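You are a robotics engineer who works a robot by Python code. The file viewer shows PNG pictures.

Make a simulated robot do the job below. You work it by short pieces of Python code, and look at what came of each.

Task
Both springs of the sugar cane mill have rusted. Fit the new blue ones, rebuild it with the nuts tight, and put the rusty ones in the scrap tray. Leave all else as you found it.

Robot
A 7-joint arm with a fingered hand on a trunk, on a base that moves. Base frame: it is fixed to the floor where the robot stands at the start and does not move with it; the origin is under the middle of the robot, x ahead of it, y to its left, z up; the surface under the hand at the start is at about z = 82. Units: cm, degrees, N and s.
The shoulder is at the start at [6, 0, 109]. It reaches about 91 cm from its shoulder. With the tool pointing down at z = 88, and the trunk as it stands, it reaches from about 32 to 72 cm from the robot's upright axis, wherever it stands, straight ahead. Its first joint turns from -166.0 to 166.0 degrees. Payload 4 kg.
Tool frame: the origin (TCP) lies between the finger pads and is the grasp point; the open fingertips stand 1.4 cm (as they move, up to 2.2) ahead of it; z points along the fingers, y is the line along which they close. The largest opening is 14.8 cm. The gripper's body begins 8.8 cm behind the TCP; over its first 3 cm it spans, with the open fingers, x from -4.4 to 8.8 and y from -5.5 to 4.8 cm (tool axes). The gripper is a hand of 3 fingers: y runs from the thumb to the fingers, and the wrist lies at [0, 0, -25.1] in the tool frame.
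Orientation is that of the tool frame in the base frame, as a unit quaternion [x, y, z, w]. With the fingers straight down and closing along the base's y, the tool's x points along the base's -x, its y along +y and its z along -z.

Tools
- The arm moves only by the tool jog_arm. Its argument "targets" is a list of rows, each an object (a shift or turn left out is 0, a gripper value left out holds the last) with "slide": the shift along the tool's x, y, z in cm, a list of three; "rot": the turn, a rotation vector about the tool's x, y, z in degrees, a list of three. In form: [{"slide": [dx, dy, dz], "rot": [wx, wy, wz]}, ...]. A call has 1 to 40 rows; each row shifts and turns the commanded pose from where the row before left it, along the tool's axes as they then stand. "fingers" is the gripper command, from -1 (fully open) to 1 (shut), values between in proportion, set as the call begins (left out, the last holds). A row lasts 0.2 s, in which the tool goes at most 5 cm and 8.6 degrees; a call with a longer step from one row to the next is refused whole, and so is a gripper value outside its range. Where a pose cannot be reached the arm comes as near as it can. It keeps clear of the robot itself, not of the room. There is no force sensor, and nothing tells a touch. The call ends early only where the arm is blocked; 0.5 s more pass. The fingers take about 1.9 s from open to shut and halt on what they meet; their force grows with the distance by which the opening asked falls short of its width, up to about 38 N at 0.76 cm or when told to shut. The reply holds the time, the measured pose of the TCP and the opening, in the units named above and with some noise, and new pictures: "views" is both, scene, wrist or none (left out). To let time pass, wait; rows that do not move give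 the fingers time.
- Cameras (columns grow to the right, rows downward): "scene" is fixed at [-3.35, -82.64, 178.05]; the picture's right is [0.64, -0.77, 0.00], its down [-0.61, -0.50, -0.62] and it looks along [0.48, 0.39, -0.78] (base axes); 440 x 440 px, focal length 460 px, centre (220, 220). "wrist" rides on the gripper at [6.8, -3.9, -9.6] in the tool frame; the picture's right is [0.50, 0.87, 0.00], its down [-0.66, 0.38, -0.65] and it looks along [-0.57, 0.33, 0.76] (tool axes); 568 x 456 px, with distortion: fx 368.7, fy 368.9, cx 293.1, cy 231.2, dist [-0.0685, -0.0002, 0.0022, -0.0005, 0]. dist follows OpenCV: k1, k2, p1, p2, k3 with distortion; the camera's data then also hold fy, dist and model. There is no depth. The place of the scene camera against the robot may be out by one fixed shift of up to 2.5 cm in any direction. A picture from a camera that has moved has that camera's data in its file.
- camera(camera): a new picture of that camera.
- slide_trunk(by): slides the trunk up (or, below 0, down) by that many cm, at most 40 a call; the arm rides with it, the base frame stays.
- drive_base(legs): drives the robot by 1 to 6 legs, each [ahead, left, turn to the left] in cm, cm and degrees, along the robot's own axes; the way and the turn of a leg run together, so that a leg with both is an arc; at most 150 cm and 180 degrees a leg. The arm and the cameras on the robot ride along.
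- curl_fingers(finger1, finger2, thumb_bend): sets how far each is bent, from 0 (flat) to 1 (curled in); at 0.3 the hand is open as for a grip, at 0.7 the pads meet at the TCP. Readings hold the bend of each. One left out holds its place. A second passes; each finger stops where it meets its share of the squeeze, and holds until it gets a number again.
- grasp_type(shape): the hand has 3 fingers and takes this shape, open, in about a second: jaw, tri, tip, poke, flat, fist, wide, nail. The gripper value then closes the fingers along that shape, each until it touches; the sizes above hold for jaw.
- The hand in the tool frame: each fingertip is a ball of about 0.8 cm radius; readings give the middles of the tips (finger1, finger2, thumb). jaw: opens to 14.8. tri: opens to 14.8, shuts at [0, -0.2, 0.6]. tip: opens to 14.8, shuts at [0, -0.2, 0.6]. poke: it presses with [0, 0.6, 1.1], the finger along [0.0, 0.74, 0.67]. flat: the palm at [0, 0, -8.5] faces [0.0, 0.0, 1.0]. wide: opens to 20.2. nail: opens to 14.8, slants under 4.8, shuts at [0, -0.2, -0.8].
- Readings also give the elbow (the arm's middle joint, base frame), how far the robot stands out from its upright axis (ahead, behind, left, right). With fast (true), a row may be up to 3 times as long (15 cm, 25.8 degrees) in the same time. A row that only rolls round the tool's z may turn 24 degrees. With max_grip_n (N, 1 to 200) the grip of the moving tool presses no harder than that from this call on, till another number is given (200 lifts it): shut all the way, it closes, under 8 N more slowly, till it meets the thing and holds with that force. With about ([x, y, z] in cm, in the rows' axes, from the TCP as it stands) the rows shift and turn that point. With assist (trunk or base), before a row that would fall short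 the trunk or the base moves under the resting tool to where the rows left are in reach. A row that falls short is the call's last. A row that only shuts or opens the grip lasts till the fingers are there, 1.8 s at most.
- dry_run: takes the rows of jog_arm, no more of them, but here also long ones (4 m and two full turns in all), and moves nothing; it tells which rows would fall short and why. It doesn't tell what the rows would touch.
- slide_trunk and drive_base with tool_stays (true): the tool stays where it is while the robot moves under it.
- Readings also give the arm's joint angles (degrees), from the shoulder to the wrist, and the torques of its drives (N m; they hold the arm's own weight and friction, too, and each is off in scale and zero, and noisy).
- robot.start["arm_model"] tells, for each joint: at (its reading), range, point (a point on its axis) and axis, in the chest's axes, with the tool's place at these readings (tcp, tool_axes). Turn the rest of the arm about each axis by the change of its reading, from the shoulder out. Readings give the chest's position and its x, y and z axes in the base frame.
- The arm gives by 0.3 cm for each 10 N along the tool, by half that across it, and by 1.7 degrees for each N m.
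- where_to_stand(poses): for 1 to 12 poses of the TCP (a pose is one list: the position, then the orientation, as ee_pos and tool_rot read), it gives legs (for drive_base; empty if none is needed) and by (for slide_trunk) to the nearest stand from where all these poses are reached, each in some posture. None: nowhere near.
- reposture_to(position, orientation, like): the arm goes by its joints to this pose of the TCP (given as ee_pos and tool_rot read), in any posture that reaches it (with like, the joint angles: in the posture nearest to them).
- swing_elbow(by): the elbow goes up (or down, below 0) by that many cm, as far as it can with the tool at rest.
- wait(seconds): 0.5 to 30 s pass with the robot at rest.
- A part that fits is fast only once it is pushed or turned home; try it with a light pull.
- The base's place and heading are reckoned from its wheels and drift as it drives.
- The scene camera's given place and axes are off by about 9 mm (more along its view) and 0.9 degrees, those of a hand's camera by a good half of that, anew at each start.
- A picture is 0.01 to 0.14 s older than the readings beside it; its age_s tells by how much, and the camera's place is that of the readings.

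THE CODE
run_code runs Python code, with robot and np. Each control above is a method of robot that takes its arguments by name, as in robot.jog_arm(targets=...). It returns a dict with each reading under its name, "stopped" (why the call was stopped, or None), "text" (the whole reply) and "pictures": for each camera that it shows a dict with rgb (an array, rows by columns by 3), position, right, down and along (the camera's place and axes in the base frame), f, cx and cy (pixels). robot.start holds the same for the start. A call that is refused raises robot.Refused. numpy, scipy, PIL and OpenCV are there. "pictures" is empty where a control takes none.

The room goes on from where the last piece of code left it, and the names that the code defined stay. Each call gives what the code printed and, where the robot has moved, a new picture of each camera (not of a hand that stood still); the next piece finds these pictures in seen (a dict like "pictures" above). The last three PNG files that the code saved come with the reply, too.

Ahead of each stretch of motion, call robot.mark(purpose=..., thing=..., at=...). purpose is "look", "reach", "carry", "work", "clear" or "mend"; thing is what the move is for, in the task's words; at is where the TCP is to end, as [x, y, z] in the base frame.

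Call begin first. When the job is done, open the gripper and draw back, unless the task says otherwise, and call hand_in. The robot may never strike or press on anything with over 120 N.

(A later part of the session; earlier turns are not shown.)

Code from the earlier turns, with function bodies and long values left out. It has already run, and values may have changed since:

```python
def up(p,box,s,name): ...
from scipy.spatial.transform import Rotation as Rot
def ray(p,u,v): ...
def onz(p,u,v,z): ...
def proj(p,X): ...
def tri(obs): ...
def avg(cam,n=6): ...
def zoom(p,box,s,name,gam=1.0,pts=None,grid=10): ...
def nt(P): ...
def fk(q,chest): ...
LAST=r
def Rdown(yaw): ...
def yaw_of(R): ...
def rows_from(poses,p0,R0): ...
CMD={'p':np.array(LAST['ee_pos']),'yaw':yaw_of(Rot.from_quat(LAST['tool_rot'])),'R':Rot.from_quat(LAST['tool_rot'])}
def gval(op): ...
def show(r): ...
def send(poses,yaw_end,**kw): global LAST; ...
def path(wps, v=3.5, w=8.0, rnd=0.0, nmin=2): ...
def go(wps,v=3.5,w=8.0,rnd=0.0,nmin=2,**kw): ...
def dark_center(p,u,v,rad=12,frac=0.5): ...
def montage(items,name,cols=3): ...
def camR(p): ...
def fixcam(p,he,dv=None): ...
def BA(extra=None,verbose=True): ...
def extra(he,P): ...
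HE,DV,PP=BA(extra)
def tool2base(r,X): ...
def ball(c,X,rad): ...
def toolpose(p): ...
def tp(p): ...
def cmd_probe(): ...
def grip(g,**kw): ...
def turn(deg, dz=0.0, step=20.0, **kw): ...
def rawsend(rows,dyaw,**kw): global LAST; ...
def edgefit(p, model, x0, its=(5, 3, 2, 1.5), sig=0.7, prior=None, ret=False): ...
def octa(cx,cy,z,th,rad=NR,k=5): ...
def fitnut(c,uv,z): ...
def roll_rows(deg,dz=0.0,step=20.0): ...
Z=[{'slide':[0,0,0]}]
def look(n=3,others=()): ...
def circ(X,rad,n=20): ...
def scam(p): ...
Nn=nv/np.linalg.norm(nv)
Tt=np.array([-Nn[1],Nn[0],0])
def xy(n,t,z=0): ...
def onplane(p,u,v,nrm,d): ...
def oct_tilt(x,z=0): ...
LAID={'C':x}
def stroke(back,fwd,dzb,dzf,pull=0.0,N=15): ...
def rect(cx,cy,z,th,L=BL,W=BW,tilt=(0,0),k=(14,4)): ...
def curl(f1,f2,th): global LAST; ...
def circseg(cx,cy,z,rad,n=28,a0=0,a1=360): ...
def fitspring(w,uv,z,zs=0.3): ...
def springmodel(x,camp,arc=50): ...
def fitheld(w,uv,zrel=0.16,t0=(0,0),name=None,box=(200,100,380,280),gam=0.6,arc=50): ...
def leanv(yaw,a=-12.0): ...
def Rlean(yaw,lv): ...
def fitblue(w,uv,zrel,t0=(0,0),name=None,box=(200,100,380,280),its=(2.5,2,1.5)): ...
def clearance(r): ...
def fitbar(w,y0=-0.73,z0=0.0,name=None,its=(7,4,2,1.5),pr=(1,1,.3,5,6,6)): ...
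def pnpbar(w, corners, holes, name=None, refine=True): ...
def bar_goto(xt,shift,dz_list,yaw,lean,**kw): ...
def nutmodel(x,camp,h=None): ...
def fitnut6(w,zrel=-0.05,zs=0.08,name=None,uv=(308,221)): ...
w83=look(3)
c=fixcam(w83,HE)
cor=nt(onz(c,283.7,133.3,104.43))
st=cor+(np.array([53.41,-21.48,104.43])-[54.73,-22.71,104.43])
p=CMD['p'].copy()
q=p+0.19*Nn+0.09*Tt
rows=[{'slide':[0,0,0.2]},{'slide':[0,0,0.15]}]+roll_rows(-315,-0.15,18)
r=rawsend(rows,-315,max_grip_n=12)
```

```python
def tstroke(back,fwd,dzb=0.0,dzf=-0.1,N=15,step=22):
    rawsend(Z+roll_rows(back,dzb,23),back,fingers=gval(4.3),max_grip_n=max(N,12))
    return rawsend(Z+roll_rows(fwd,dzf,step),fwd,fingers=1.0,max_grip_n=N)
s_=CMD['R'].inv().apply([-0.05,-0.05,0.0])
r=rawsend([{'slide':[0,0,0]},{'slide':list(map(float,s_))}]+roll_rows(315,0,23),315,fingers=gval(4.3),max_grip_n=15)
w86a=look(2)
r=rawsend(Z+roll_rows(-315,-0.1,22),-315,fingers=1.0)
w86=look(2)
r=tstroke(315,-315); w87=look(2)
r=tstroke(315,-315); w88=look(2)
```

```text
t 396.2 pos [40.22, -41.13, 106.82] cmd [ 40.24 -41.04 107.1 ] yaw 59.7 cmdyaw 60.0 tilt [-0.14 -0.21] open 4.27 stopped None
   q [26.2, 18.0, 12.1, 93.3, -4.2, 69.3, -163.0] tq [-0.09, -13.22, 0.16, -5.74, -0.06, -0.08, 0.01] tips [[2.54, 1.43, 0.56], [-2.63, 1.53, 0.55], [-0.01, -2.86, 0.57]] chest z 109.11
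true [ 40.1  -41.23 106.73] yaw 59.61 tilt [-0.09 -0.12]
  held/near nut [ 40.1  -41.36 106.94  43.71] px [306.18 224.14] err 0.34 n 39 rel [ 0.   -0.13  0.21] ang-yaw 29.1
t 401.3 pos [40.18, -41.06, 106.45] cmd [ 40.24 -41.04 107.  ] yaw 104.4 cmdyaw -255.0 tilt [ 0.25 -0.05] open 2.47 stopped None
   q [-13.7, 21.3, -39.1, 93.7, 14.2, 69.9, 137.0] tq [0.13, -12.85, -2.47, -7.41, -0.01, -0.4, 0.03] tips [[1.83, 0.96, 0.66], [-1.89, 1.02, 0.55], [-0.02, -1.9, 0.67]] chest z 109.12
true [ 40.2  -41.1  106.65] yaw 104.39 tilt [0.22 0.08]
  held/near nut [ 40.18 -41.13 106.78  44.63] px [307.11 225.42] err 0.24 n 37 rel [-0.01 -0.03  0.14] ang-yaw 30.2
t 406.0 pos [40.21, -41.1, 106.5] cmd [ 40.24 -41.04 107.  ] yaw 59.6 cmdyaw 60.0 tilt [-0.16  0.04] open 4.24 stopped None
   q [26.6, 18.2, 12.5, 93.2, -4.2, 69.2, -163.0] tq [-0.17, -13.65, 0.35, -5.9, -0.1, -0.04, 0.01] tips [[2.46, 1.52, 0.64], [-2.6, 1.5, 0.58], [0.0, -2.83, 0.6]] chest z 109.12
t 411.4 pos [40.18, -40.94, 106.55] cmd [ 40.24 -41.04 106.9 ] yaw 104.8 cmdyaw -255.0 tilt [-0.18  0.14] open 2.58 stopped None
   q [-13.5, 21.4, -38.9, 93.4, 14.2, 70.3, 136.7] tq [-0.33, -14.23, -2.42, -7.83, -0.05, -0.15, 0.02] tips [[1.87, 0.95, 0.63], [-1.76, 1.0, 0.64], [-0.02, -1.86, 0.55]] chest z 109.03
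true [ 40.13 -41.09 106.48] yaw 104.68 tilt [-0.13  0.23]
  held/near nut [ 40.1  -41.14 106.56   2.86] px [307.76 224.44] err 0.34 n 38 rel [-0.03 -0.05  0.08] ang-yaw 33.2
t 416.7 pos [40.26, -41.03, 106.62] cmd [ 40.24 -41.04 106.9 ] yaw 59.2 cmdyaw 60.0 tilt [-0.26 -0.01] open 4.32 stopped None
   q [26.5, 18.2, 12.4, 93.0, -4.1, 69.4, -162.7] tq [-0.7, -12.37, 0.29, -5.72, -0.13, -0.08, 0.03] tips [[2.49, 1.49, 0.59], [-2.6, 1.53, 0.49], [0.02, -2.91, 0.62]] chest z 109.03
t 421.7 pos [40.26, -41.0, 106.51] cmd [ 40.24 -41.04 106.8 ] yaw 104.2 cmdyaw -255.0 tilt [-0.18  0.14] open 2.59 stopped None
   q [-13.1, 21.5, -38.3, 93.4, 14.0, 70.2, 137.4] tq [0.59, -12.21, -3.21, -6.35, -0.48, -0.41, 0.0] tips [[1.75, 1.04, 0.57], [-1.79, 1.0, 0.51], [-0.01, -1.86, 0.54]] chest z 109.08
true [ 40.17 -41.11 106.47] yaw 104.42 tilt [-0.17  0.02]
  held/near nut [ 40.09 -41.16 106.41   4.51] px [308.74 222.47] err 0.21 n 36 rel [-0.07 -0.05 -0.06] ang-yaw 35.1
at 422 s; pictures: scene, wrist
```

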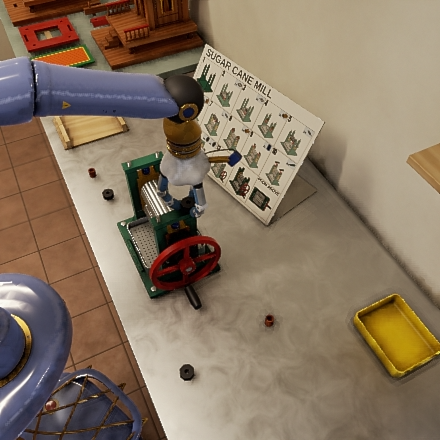

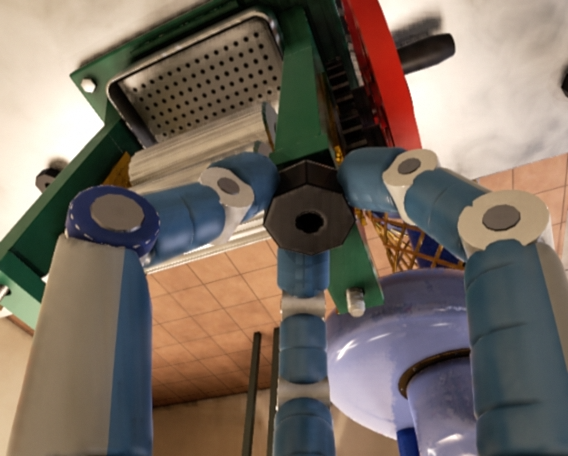

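```python
r=rawsend(Z+roll_rows(315,0.05,23),315,fingers=gval(4.3),max_grip_n=200)
w89a=look(2)
r=rawsend(Z+roll_rows(-135,-0.03,14),-135,fingers=1.0)
w89=look(2)
```

```text
t 426.7 pos [40.3, -41.05, 106.7] cmd [ 40.24 -41.04 106.85] yaw 59.3 cmdyaw 60.0 tilt [-0.16  0.04] open 4.3 stopped None
   q [26.9, 18.3, 12.9, 93.1, -4.3, 69.3, -162.6] tq [-0.83, -12.77, 0.31, -5.95, -0.16, 0.05, 0.05] tips [[2.45, 1.45, 0.56], [-2.62, 1.43, 0.63], [0.01, -2.95, 0.54]] chest z 109.07
true [ 40.2  -41.15 106.63] yaw 59.34 tilt [-0.23  0.09]
  held/near nut [ 40.12 -41.25 106.58   3.99] px [308.6  219.97] err 0.35 n 39 rel [-0.08 -0.1  -0.05] ang-yaw 34.7
t 430.5 pos [40.1, -41.23, 106.45] cmd [ 40.24 -41.04 106.82] yaw -75.8 cmdyaw -75.0 tilt [-0.25  0.05] open 2.69 stopped None
   q [11.2, 18.0, -7.0, 93.4, 2.3, 68.9, -33.2] tq [-2.42, -13.84, 1.06, -7.94, 0.97, -0.68, 0.01] tips [[1.79, 1.03, 0.52], [-1.55, 0.81, 0.51], [0.05, -1.81, 0.45]] chest z 109.07
true [ 40.19 -41.4  106.44] yaw -75.78 tilt [-0.17  0.04]
  held/near nut [ 40.1  -41.14 106.52   4.52] px [309.8  219.03] err 0.15 n 33 rel [-0.09  0.26  0.08] ang-yaw 35.3
at 430 s; pictures: scene, wrist
```

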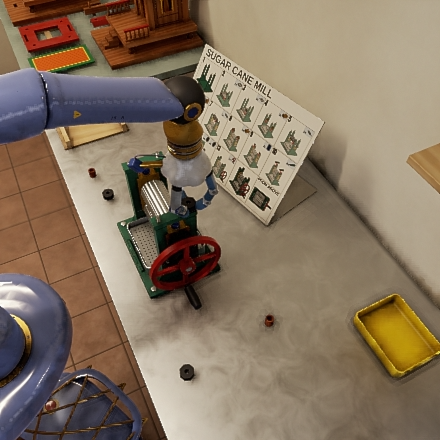

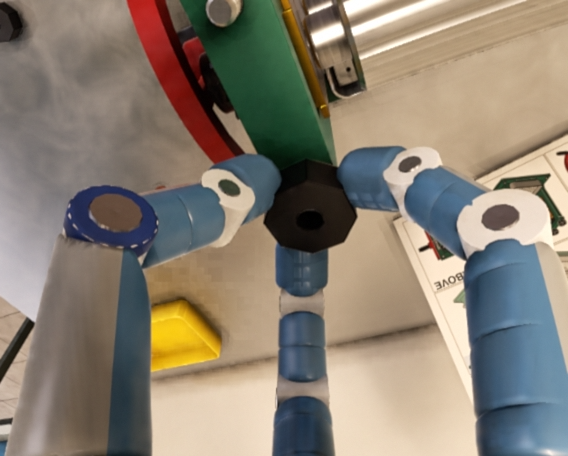

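```python
def snug(step=30,maxn=4,thr=0.16):
    for i in range(maxn):
        r=rawsend(roll_rows(-step,0),-step); w=look(2)
        if abs(r['joint torques'][6])>thr: break
    return w
w90=snug(30,4)
```

```text
t 431.7 pos [40.04, -41.25, 106.43] cmd [ 40.24 -41.04 106.82] yaw -105.8 cmdyaw -105.0 tilt [-0.39  0.14] open 2.69 stopped None
   q [7.6, 18.2, -11.5, 93.5, 3.7, 69.1, -4.3] tq [-2.64, -14.27, 1.34, -8.44, 1.2, -1.43, 0.03] tips [[1.79, 1.03, 0.52], [-1.59, 0.92, 0.52], [0.05, -1.81, 0.45]] chest z 108.94
true [ 40.04 -41.3  106.46] yaw -105.75 tilt [-0.35  0.06]
  held/near nut [ 40.09 -41.05 106.53  19.12] px [309.7 219.1] err 0.21 n 31 rel [0.05 0.25 0.07] ang-yaw 34.9
t 433.0 pos [39.93, -41.08, 106.53] cmd [ 40.24 -41.04 106.82] yaw -136.1 cmdyaw -135.0 tilt [ 0.04 -0.11] open 2.66 stopped None
   q [4.0, 18.1, -16.0, 94.1, 5.3, 68.5, 24.6] tq [-1.08, -13.99, -0.55, -9.75, 0.36, -2.14, 0.03] tips [[1.98, 1.07, 0.56], [-1.59, 0.92, 0.52], [0.03, -1.78, 0.52]] chest z 108.96
true [ 40.02 -41.24 106.33] yaw -136.04 tilt [ 0.15 -0.02]
  held/near nut [ 40.19 -41.1  106.34  34.03] px [309.98 219.17] err 0.28 n 35 rel [0.17 0.14 0.01] ang-yaw 35.1
t 434.2 pos [40.08, -41.04, 106.5] cmd [ 40.24 -41.04 106.82] yaw -165.6 cmdyaw -165.0 tilt [-0.01  0.11] open 2.64 stopped None
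   q [-2.0, 18.9, -23.5, 93.9, 8.0, 69.1, 52.1] tq [-1.14, -15.46, -0.96, -10.51, 0.42, -2.13, 0.13] tips [[1.98, 1.07, 0.56], [-1.59, 0.92, 0.52], [0.0, -1.85, 0.44]] chest z 108.98
true [ 40.03 -41.14 106.39] yaw -165.52 tilt [-0.12  0.19]
  held/near nut [ 40.21 -41.15 106.35   5.64] px [310.19 219.59] err 0.29 n 36 rel [ 0.18 -0.01 -0.05] ang-yaw 36.2
t 435.5 pos [39.97, -40.89, 106.47] cmd [ 40.24 -41.04 106.82] yaw 164.4 cmdyaw -195.0 tilt [0.14 0.21] open 2.66 stopped None
   q [-5.8, 19.4, -28.4, 94.0, 9.9, 69.1, 80.6] tq [-0.52, -14.33, -1.89, -10.23, 0.34, -2.81, 0.25] tips [[1.95, 0.92, 0.49], [-1.61, 1.01, 0.5], [0.0, -1.85, 0.44]] chest z 108.99
true [ 39.95 -40.92 106.44] yaw 164.30 tilt [0.06 0.21]
  held/near nut [ 40.28 -41.01 106.59  25.55] px [311.43 219.09] err 0.17 n 33 rel [ 0.33 -0.09  0.14] ang-yaw 41.3
at 435 s; pictures: scene, wrist
```

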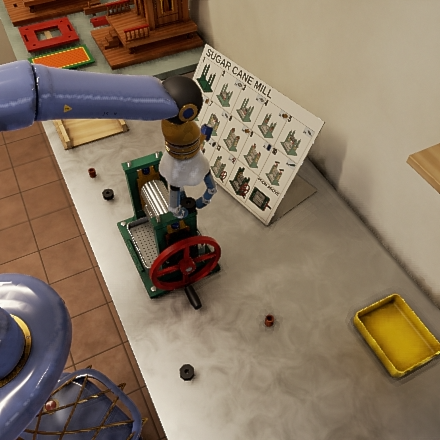

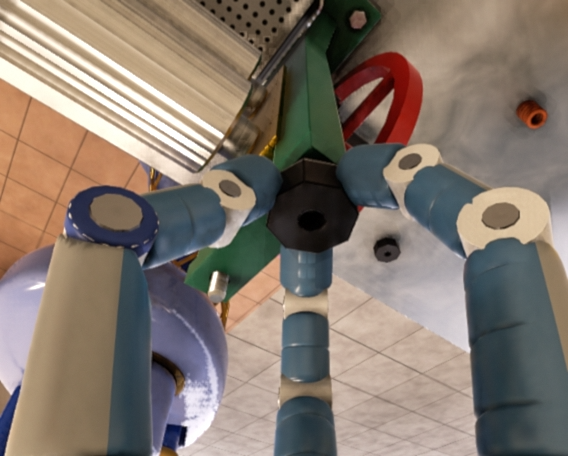

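```python
r=rawsend(roll_rows(-12,0),-12); w91=look(3)
```

```text
t 436.4 pos [39.99, -40.84, 106.49] cmd [ 40.24 -41.04 106.82] yaw 152.7 cmdyaw -207.0 tilt [-0.2   0.17] open 2.68 stopped None
   q [-7.4, 19.8, -30.4, 93.8, 10.5, 69.4, 92.0] tq [0.97, -14.73, -3.16, -10.41, -0.11, -2.59, 0.22] tips [[2.02, 0.92, 0.52], [-1.46, 1.06, 0.56], [0.0, -1.85, 0.44]] chest z 108.98
true [ 40.06 -40.97 106.43] yaw 152.55 tilt [-0.23  0.02]
  held/near nut [ 40.37 -41.16 106.55  15.36] px [312.35 218.59] err 0.13 n 35 rel [ 0.31 -0.18  0.12] ang-yaw 42.8
at 436 s; pictures: scene, wrist
```

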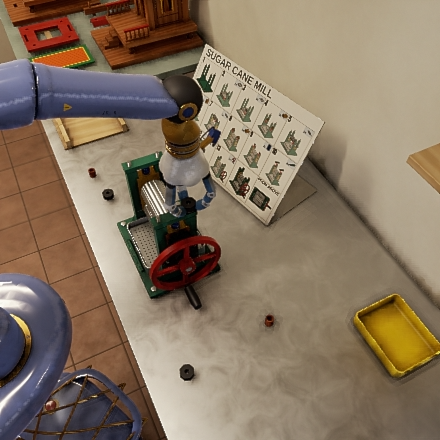

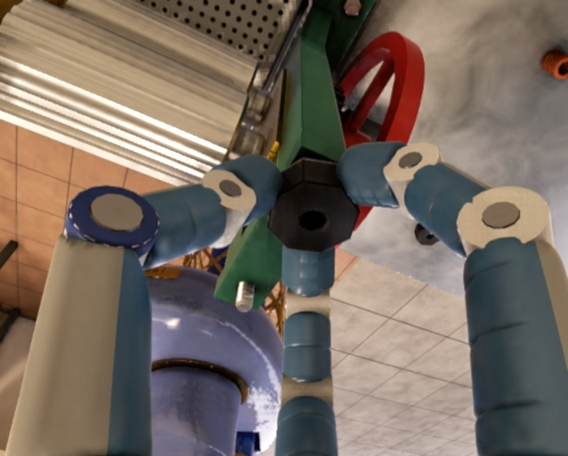

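```python
r=rawsend(roll_rows(-20,0),-20); w92=look(3)
```

```text
t 437.5 pos [40.14, -40.75, 106.51] cmd [ 40.24 -41.04 106.82] yaw 132.8 cmdyaw -227.0 tilt [ 0. -0.] open 2.69 stopped None
   q [-10.1, 20.3, -33.8, 94.0, 11.9, 69.4, 110.7] tq [2.21, -14.0, -4.33, -8.54, -0.57, -1.82, 0.35] tips [[2.03, 0.86, 0.62], [-1.46, 1.06, 0.56], [0.0, -1.85, 0.44]] chest z 109.03
true [ 40.11 -40.77 106.51] yaw 132.80 tilt [ 0.06 -0.04]
  held/near nut [ 40.13 -40.99 106.42  42.17] px [312.14 219.63] err 0.21 n 33 rel [ 0.02 -0.22 -0.09] ang-yaw 44.4
at 437 s; pictures: scene, wrist
```

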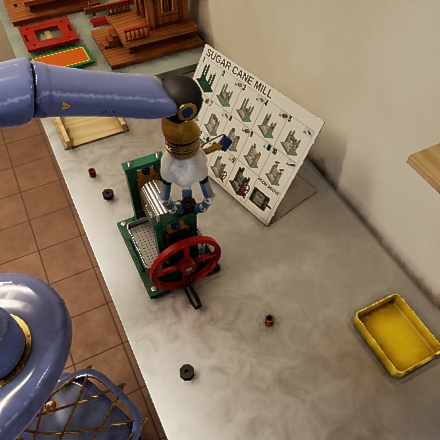

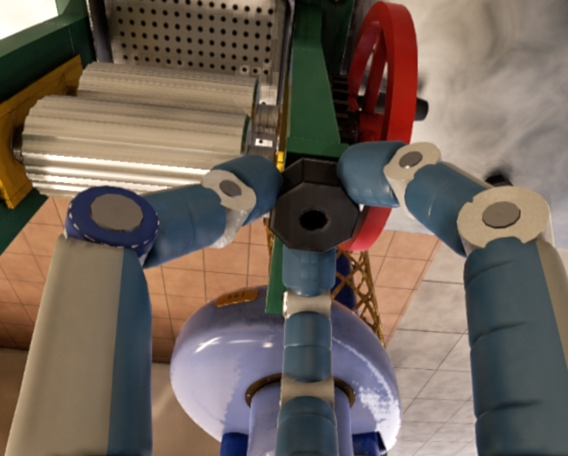

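```python
r=rawsend(roll_rows(-20,0),-20); w93=look(3)
```

```text
t 438.6 pos [40.22, -40.83, 106.34] cmd [ 40.24 -41.04 106.82] yaw 113.0 cmdyaw -247.0 tilt [-0.16 -0.03] open 2.62 stopped None
   q [-12.6, 21.2, -37.3, 93.6, 13.5, 69.9, 129.3] tq [3.03, -13.48, -5.29, -7.83, -1.14, -1.44, 0.44] tips [[2.03, 0.86, 0.62], [-1.46, 1.06, 0.56], [0.0, -1.85, 0.44]] chest z 109.03
true [ 40.19 -40.88 106.44] yaw 113.04 tilt [-0.04  0.03]
  held/near nut [ 40.16 -41.13 106.41  22.07] px [312.61 219.96] err 0.22 n 36 rel [-0.03 -0.25 -0.03] ang-yaw 44.0
at 439 s; pictures: scene, wrist
```

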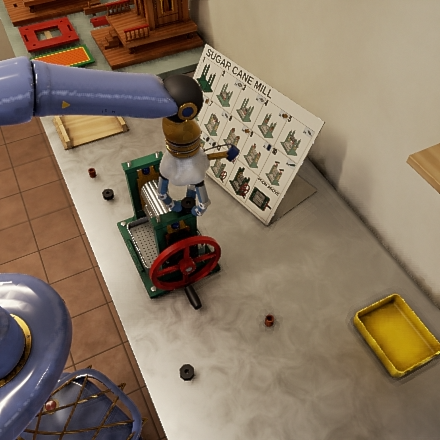

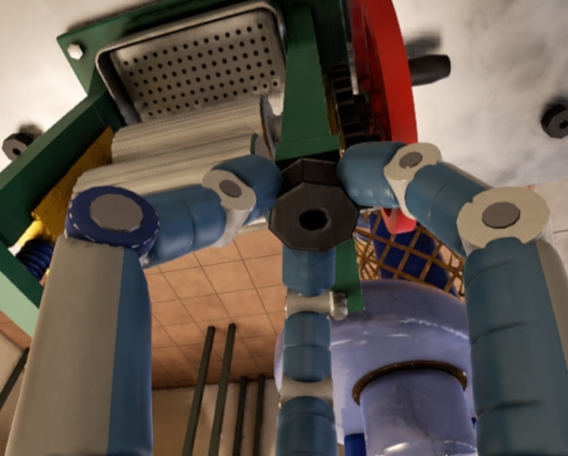

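```python
r=rawsend(roll_rows(-22,0),-22); w94=look(3)
```

```text
t 439.7 pos [40.3, -40.78, 106.38] cmd [ 40.24 -41.04 106.82] yaw 91.1 cmdyaw -269.0 tilt [-0.16 -0.  ] open 2.65 stopped None
   q [-15.6, 22.2, -41.4, 93.5, 15.3, 70.3, 149.6] tq [2.91, -12.96, -5.39, -6.88, -1.09, -0.76, 0.58] tips [[2.11, 0.81, 0.57], [-1.39, 1.01, 0.42], [0.0, -1.85, 0.44]] chest z 109.03
true [ 40.25 -40.91 106.39] yaw 91.23 tilt [-0.07 -0.05]
  held/near nut [ 40.15 -40.89 106.27   7.59] px [308.   222.68] err 0.11 n 13 rel [-0.1   0.02 -0.12] ang-yaw 6.4
at 440 s; pictures: scene, wrist
```

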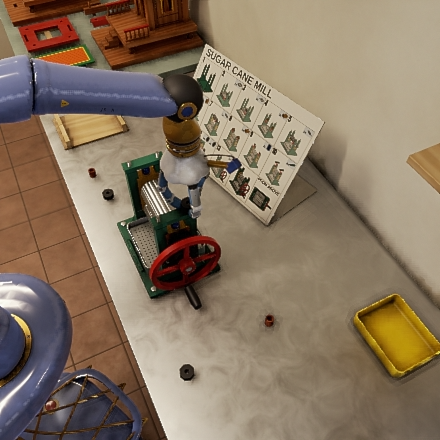

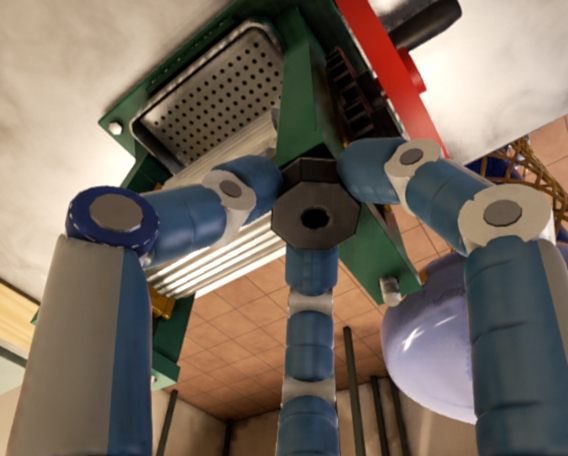

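```python
r=grip(gval(4.6),max_grip_n=12)
w95=look(3)
YP=-90.0; d=LAID['C'][:2]+np.array([-0.03,0.08]); p=CMD['p'].copy(); m=xy(43.5,-41)
robot.mark(purpose='reach',thing='nut of the sugar cane mill',at=[*map(float,d),84.0])
r=go([(p[0],p[1],111,-260),(m[0],m[1],110.5,-175),(d[0],d[1],96,-120),(d[0],d[1],87,YP)],rnd=2.0,v=3.2,w=8.2); clearance(r)
w96=avg('wrist',3); print(tp(w96)); c=fixcam(w96,HE); P,R=toolpose(w96)
x,u,e,E=fitnut(c,proj(c,np.r_[LAID['C'][:2],83.8])[0],83.8); print(x,u,e,len(E),'rel',x[:3]-P, 'on z',onz(c,*u,83.82)-P)
```

```text
t 441.0 pos [40.34, -41.01, 106.6] cmd [ 40.24 -41.04 106.82] yaw 90.4 cmdyaw -269.0 tilt [-0.16 -0.  ] open 4.72 stopped None
   q [-15.4, 22.2, -41.7, 93.3, 15.4, 70.4, 150.1] tq [-0.33, -12.28, -2.2, -5.83, -0.1, 0.0, -0.03] tips [[2.68, 1.56, 0.55], [-2.71, 1.61, 0.5], [-0.08, -3.05, 0.62]] chest z 109.04
true [ 40.16 -41.12 106.52] yaw 90.34 tilt [-0.18  0.06]
  held/near nut [ 40.11 -41.12 106.47   5.24] px [307.53 222.87] err 0.29 n 38 rel [-0.06 -0.   -0.05] ang-yaw 4.9
t 446.3 pos [19.83, -57.0, 86.78] cmd [ 20.11 -57.28  87.  ] yaw -90.6 cmdyaw -90.0 tilt [-0.16  0.  ] open 4.72 stopped None
   q [33.3, 26.6, -21.0, 124.7, 17.7, 31.5, -66.9] tq [-0.65, -12.63, -1.38, -3.2, -0.06, -0.02, 0.02] tips [[2.68, 1.56, 0.55], [-2.71, 1.61, 0.5], [-0.08, -3.05, 0.62]] chest z 109.04
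elbow [ 26.2  -31.1  137.59] forearm axis to mill tops [39.34 23.8  41.36 26.24 21.15]
true [ 19.83 -57.1   86.8 ] yaw -90.78 tilt [-0.11 -0.04]
[ 19.93 -57.21  83.88  23.33] [305.62 179.99] 0.2442555172785501 40 rel [ 0.1  -0.12 -2.91] on z [ 0.12 -0.15 -2.98]
at 446 s; pictures: scene, wrist
```

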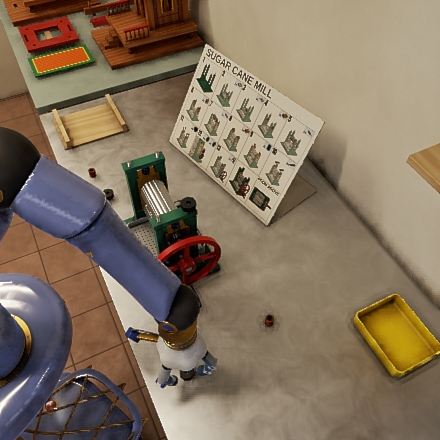

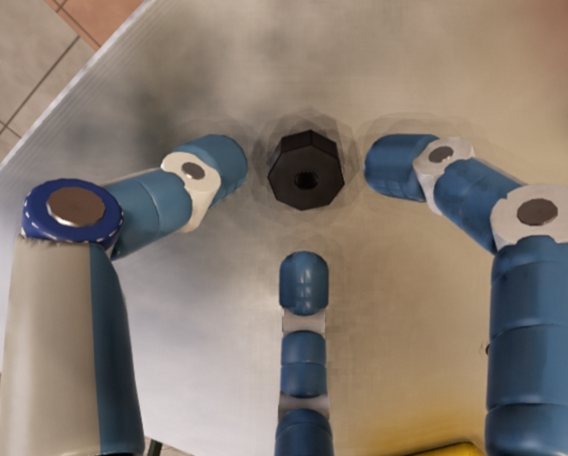

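```python
def tips_at(s):
    t=robot.dry_run(targets=[{'slide':list(map(float,s))}])['text']; i=t.rindex('[['); return np.array(eval(t[i:t.index(']]',i)+2]))
def resync(apply=True):
    rng=np.random.default_rng(1); Sx=np.r_[rng.uniform(-60,60,(10,3)),rng.uniform(-1,1,(4,3))]
    Y=np.array([tips_at(s).mean(0) for s in Sx]); A=np.c_[Sx,np.ones(len(Sx))]; M=np.linalg.lstsq(A,Y,rcond=None)[0]
    U,_,Vt=np.linalg.svd(M[:3].T); R=Rot.from_matrix(U@Vt); p=(Y-R.apply(Sx)).mean(0)-R.apply(np.mean(LAST['fingertips'],0))
    dr=np.degrees((R*CMD['R'].inv()).as_rotvec()); print('robot command',p,'mine',CMD['p'],'rot diff',dr)
    if apply: CMD.update(p=p,R=R,yaw=CMD['yaw']+dr[2])
resync()
```

```text
robot command [ 19.88 -57.04  86.67] mine [ 20.11 -57.28  87.  ] rot diff [-0.   -0.01 -0.77]
at 446 s; pictures: scene, wrist
```

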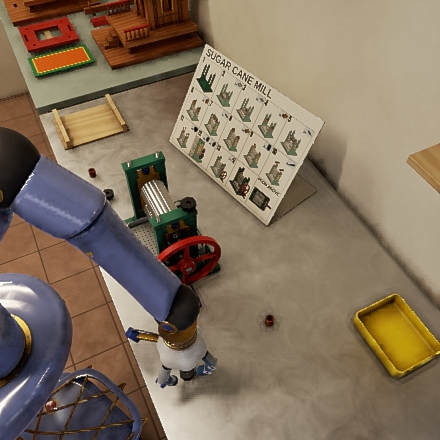

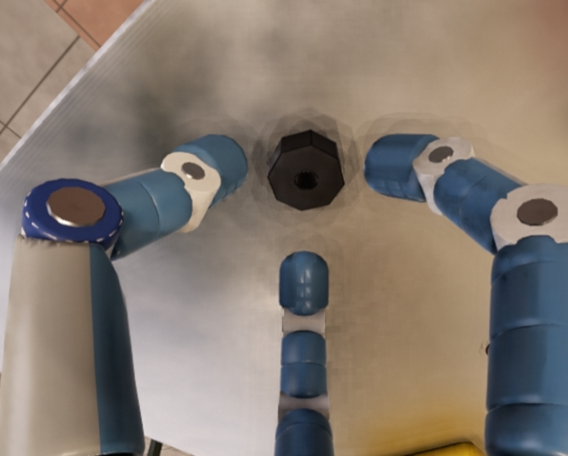

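```python
d=CMD['p']+np.array([0.11,-0.13,-2.9])
r=go([(*d,-89.3)],v=1.3)
r=grip(1.0,max_grip_n=10)
w97=look(2); ZN=83.82-(toolpose(w97)[0][2]+r['ee_pos'][2])/2; print(ZN)
STUD={'C':np.array([34.16,-38.42]),'D':np.array([40.2,-41.08]),'A':np.array([41.1,-22.87]),'B':np.array([47.15,-25.56])}
d=STUD['C']; p=CMD['p'].copy(); m=xy(43.5,-41)
robot.mark(purpose='carry',thing='nut of the sugar cane mill',at=[*map(float,d),107.0])
r=go([(p[0],p[1],97,-55),(m[0],m[1],111,-10),(d[0],d[1],111.3,50),(d[0],d[1],109.2,56)],rnd=2.0,v=2.8,w=8.2)
w98=avg('wrist',4); print(tp(w98)); resync()
x,foot=fitnut6(w98,zrel=ZN,name='a.png')
```

```text
t 447.4 pos [20.04, -57.09, 83.76] cmd [ 19.99 -57.17  83.77] yaw -89.4 cmdyaw -89.3 tilt [-0.16 -0.  ] open 4.72 stopped None
   q [35.8, 31.1, -17.9, 124.2, 19.9, 27.4, -69.8] tq [-0.32, -13.55, -1.36, -3.1, -0.08, -0.01, -0.03] tips [[2.68, 1.56, 0.55], [-2.71, 1.61, 0.5], [-0.08, -3.05, 0.62]] chest z 109.04
t 448.7 pos [20.03, -57.08, 83.77] cmd [ 19.99 -57.17  83.77] yaw -89.4 cmdyaw -89.3 tilt [-0.16 -0.  ] open 2.61 stopped None
   q [35.8, 31.1, -17.8, 124.3, 19.9, 27.4, -69.9] tq [-0.27, -12.79, -1.37, -3.4, -0.09, 0.02, -0.01] tips [[1.89, 1.08, 0.48], [-1.82, 1.11, 0.67], [-0.02, -2.03, 0.61]] chest z 109.03
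true [ 20.09 -57.29  83.82] yaw -89.40 tilt [-0.18 -0.06]
  held/near nut [ 20.02 -57.24  83.88  22.38] px [305.34 222.51] err 0.27 n 39 rel [-0.06  0.05  0.06] ang-yaw 21.8
0.022532237285872725
t 453.2 pos [34.29, -38.4, 109.31] cmd [ 34.16 -38.42 109.2 ] yaw 56.1 cmdyaw 56.0 tilt [0.05 0.16] open 2.7 stopped None
   q [18.4, 5.8, 3.1, 104.5, -0.2, 69.7, -161.6] tq [-0.61, -10.05, -0.28, -6.19, -0.05, -0.11, 0.02] tips [[1.81, 0.96, 0.49], [-1.79, 1.04, 0.53], [-0.02, -2.03, 0.61]] chest z 109.0
true [ 34.25 -38.44 109.29] yaw 56.16 tilt [0.09 0.03]
robot command [ 34.19 -38.44 109.23] mine [ 34.16 -38.42 109.2 ] rot diff [-0.03 -0.04 -0.01]
nut top [ 34.3  -38.49 109.36] ang 34.2 tiltvec [1.21 0.04] foot [ 34.3  -38.45 107.36] nt [ 46.87 -21.42 107.36] top in tool [ 0.02 -0.07 -0.06] err 0.18 n 51
at 453 s; pictures: scene, wrist, a.png
```

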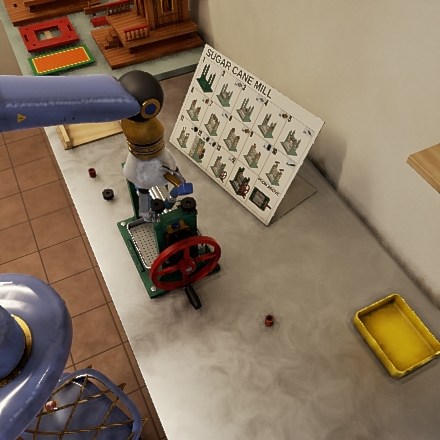

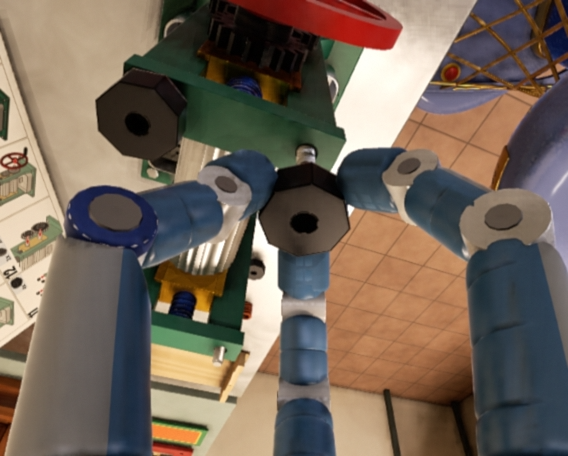

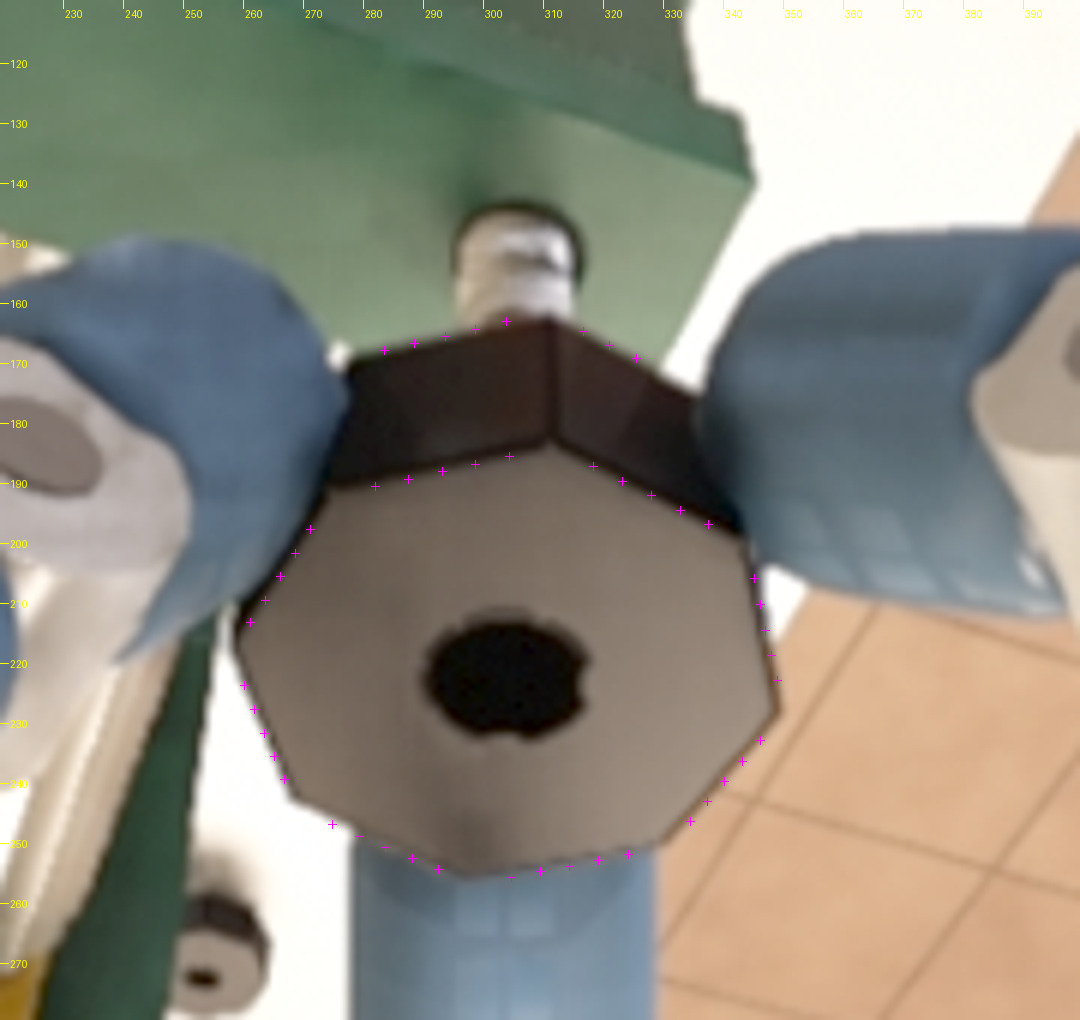

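```python
c=fixcam(w98,HE); sb=onz(c,305.2,153.3,104.43); cor=onz(c,345.8,140,104.43); OFF=sb-cor; print(sb,cor)
dd=sb[:2]-(foot[:2]+[0,0.06]); print(dd)
d=CMD['p'][:2]+dd
r=go([(d[0],d[1],107.85,56)],v=0.55)
w99=avg('wrist',4); print(tp(w99))
x,foot=fitnut6(w99,zrel=ZN); zoom(w99,(255,100,405,260),7,'a.png',0.6,grid=10)
```

```text
[ 34.21 -38.42 104.43] [ 32.44 -38.97 104.43]
[-0.09 -0.03]
t 454.3 pos [34.05, -38.38, 107.85] cmd [ 34.1  -38.47 107.85] yaw 56.1 cmdyaw 56.0 tilt [0.05 0.15] open 2.69 stopped None
   q [18.4, 6.3, 3.1, 106.3, -0.2, 67.3, -161.6] tq [-0.44, -10.3, -0.1, -5.65, -0.1, -0.04, 0.01] tips [[1.81, 0.96, 0.49], [-1.79, 1.04, 0.53], [-0.02, -2.03, 0.61]] chest z 109.0
true [ 34.18 -38.52 107.84] yaw 55.98 tilt [0.11 0.15]
nut top [ 34.27 -38.57 107.89] ang 36.3 tiltvec [0.52 0.34] foot [ 34.26 -38.55 105.89] nt [ 46.86 -21.53 105.89] top in tool [-0.01 -0.1  -0.05] err 0.51 n 52
at 454 s; pictures: scene, wrist, a.png
```

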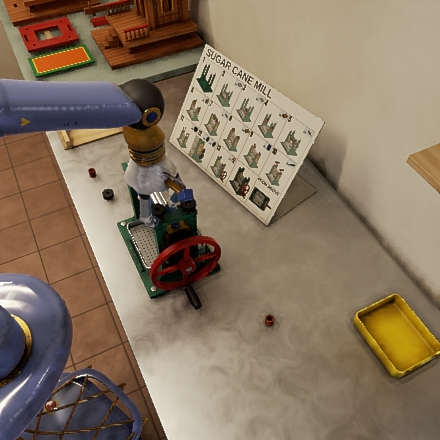

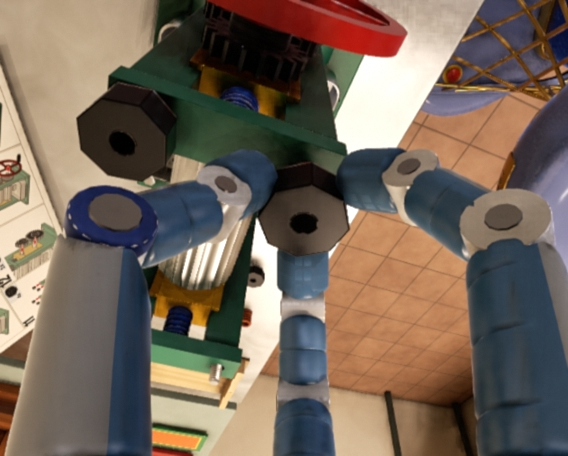

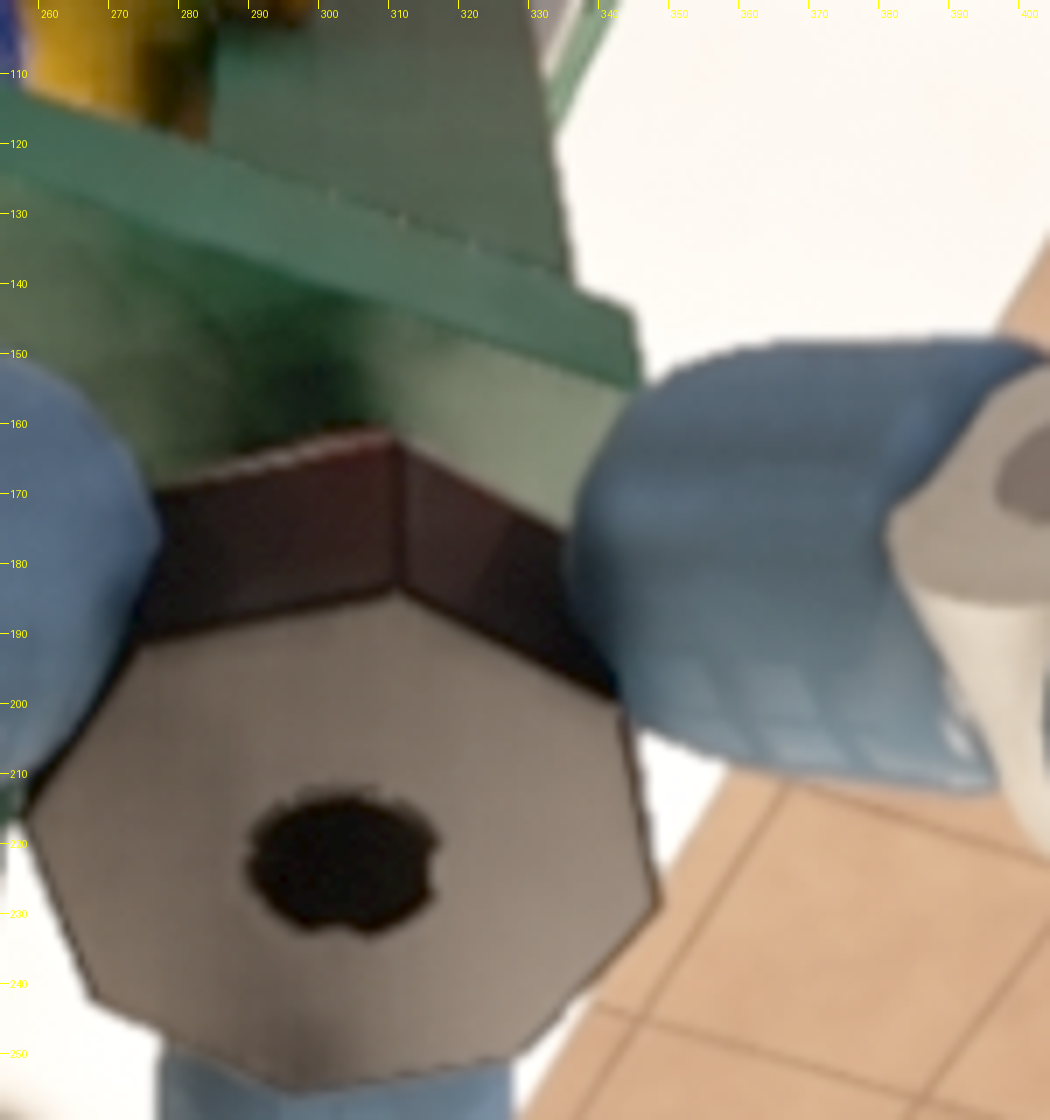

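```python
import inspect
w100=avg('wrist',4)
x,foot=fitnut6(w100,name='z100.png')
c=fixcam(w100,HE)
print('stud via corner',onz(c,346.7,155.5,104.43)+OFF, 'pose',toolpose(w100)[0])
print('STUD',STUD)
zoom(w100,(200,80,420,300),4,'z100b.png',0.6,grid=20)
resync(False)
```

```text
nut top [ 34.25 -38.53 107.85] ang 33.8 tiltvec [ 1.05 -0.19] foot [ 34.26 -38.49 105.85] nt [ 46.84 -21.47 105.85] top in tool [-0.04 -0.06 -0.01] err 0.25 n 48
stud via corner [ 34.25 -38.55 104.43] pose [ 34.18 -38.52 107.84]
STUD {'C': array([ 34.16, -38.42]), 'D': array([ 40.2 , -41.08]), 'A': array([ 41.1 , -22.87]), 'B': array([ 47.15, -25.56])}
robot command [ 34.11 -38.45 107.86] mine [ 34.1  -38.47 107.85] rot diff [ 0.02  0.01 -0.02]
at 454 s; pictures: scene, wrist, z100.png, z100b.png
```

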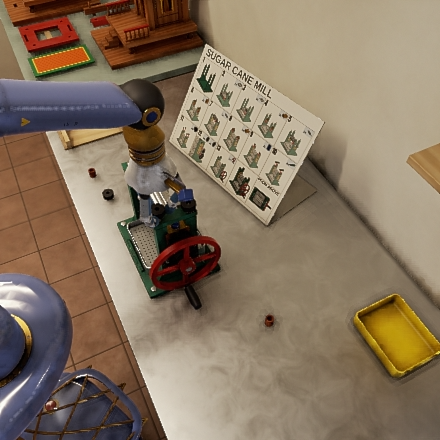

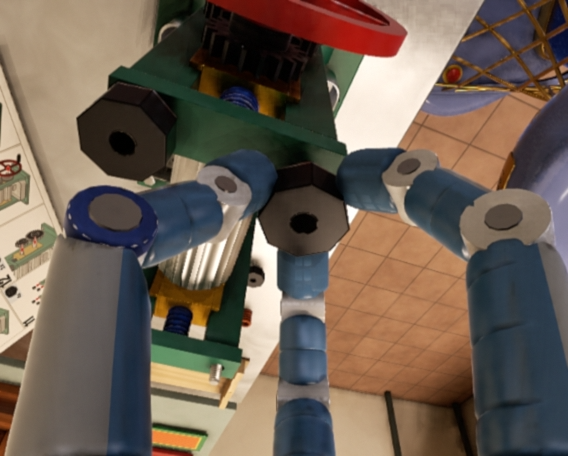

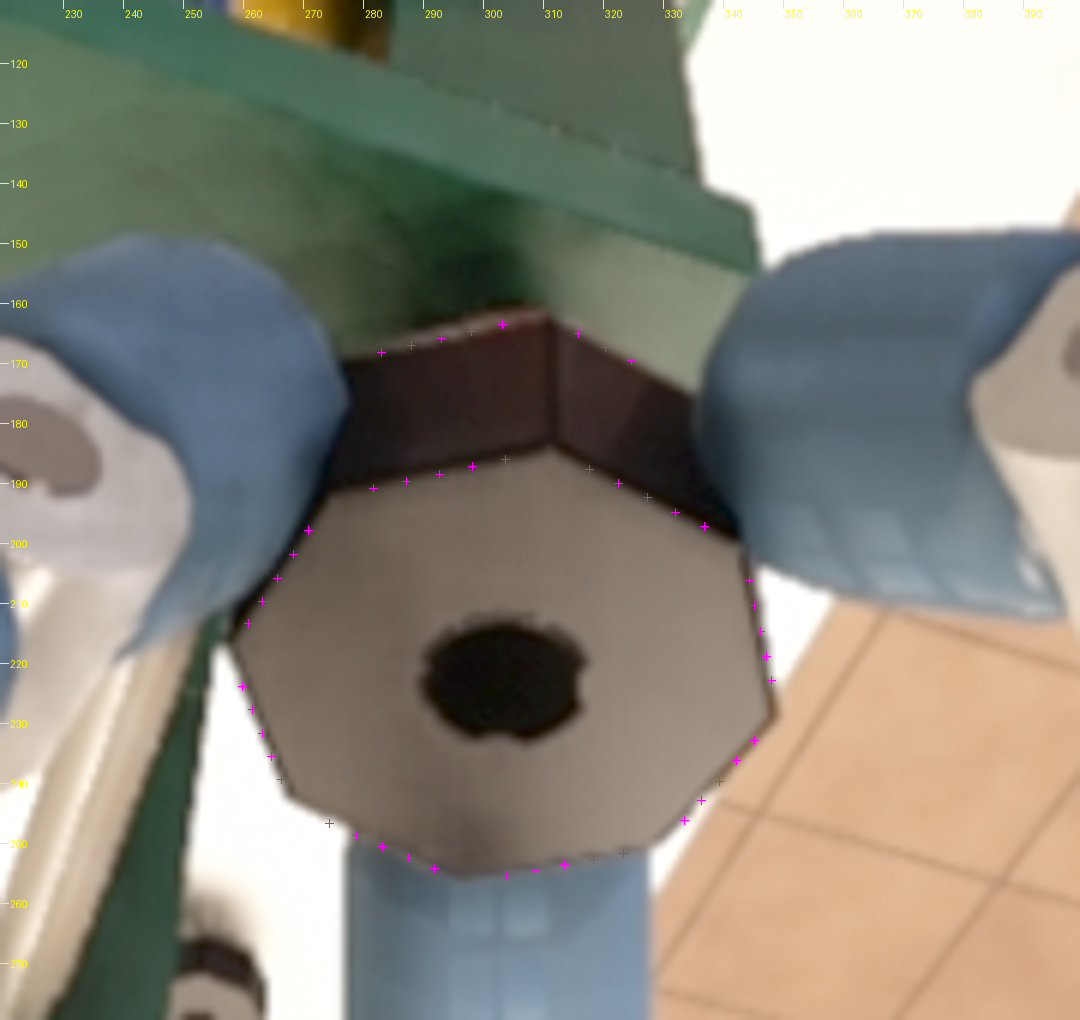

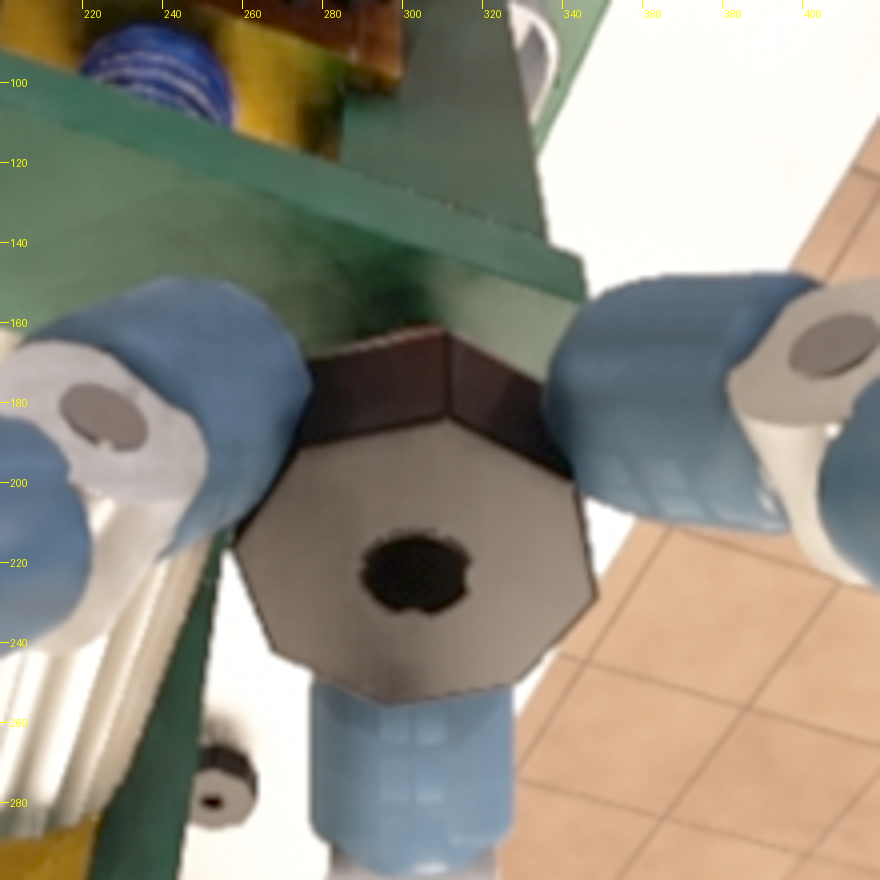

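```python
robot.mark(purpose='carry',thing='nut',at=[34.1,-38.52,107.1])
r=go([(34.10,-38.52,107.75,56),(34.10,-38.52,107.1,56)],v=0.3)
w101=avg('wrist',3); x,foot=fitnut6(w101,name='z101.png'); print(tp(w101))
```

```text
t 455.4 pos [34.16, -38.44, 107.17] cmd [ 34.1  -38.52 107.1 ] yaw 56.1 cmdyaw 56.0 tilt [0.05 0.15] open 2.64 stopped None
   q [18.5, 6.7, 3.0, 107.4, -0.2, 65.9, -161.7] tq [-0.27, -10.36, -0.22, -5.84, -0.27, -0.12, 0.0] tips [[1.81, 0.96, 0.49], [-1.89, 1.02, 0.6], [-0.02, -2.03, 0.61]] chest z 109.0
nut top [ 34.14 -38.7  107.29] ang 33.8 tiltvec [-1.28  1.18] foot [ 34.1  -38.75 105.29] nt [ 46.8  -21.77 105.29] top in tool [ 0.07 -0.15 -0.17] err 0.17 n 51
true [ 34.05 -38.57 107.12] yaw 56.03 tilt [0.18 0.07]
at 455 s; pictures: scene, wrist, z101.png
```

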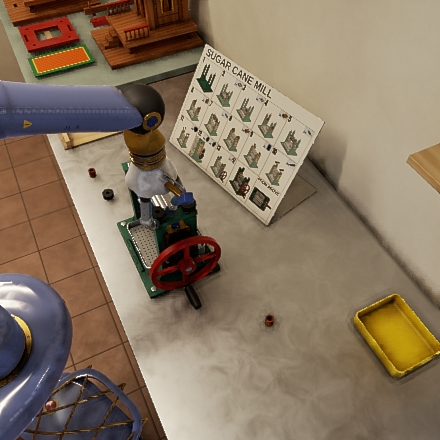

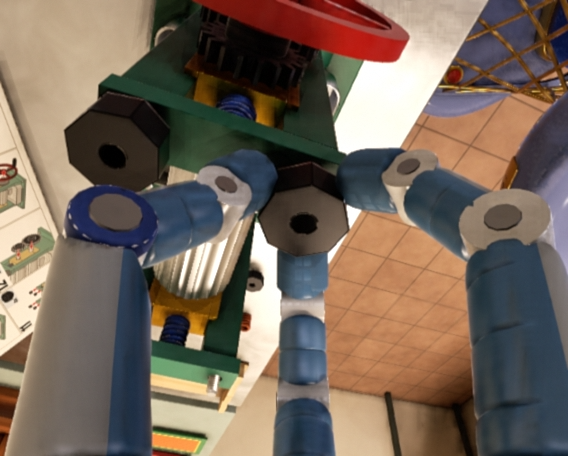

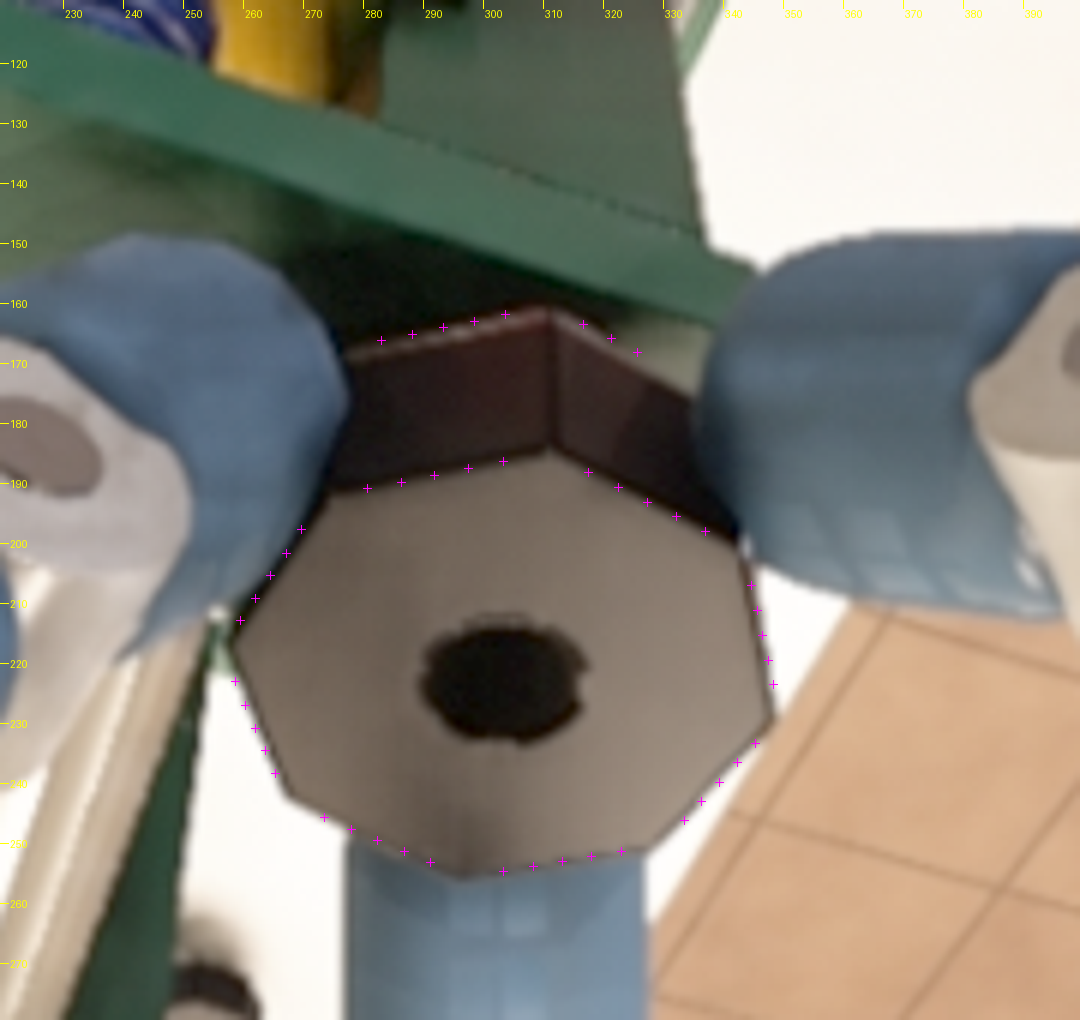

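```python
robot.mark(purpose='work',thing='nut',at=[34.14,-38.47,106.6])
d=CMD['R'].inv().apply([0.04,0.05,0])
rows=[{'slide':[float(d[0]/2),float(d[1]/2),0.2]},{'slide':[float(d[0]/2),float(d[1]/2),0.15]}]+roll_rows(-315,-0.15,18)
r=rawsend(rows,-315,max_grip_n=12)
w102=look(3,['D'] if 'D' in PP else [])
```

```text
t 460.2 pos [34.03, -38.52, 106.79] cmd [ 34.14 -38.47 106.6 ] yaw 100.7 cmdyaw -259.0 tilt [0.06 0.25] open 2.77 stopped None
   q [-1.6, 7.4, -19.0, 107.5, 2.9, 65.6, 150.5] tq [-0.07, -8.09, -1.02, -5.03, -0.3, -0.62, 0.06] tips [[1.65, 0.96, 0.46], [-1.88, 0.87, 0.49], [-0.02, -1.98, 0.55]] chest z 108.96
true [ 34.12 -38.59 106.73] yaw 100.85 tilt [-0.04  0.26]
  held/near nut [ 34.22 -38.53 106.88  32.45] px [302.73 225.43] err 0.20 n 37 rel [0.1  0.06 0.14] ang-yaw 21.6
   D [ 40.22 -41.23 106.57   4.91] px [193.16  28.25] err 0.04 n 25
at 460 s; pictures: scene, wrist
```

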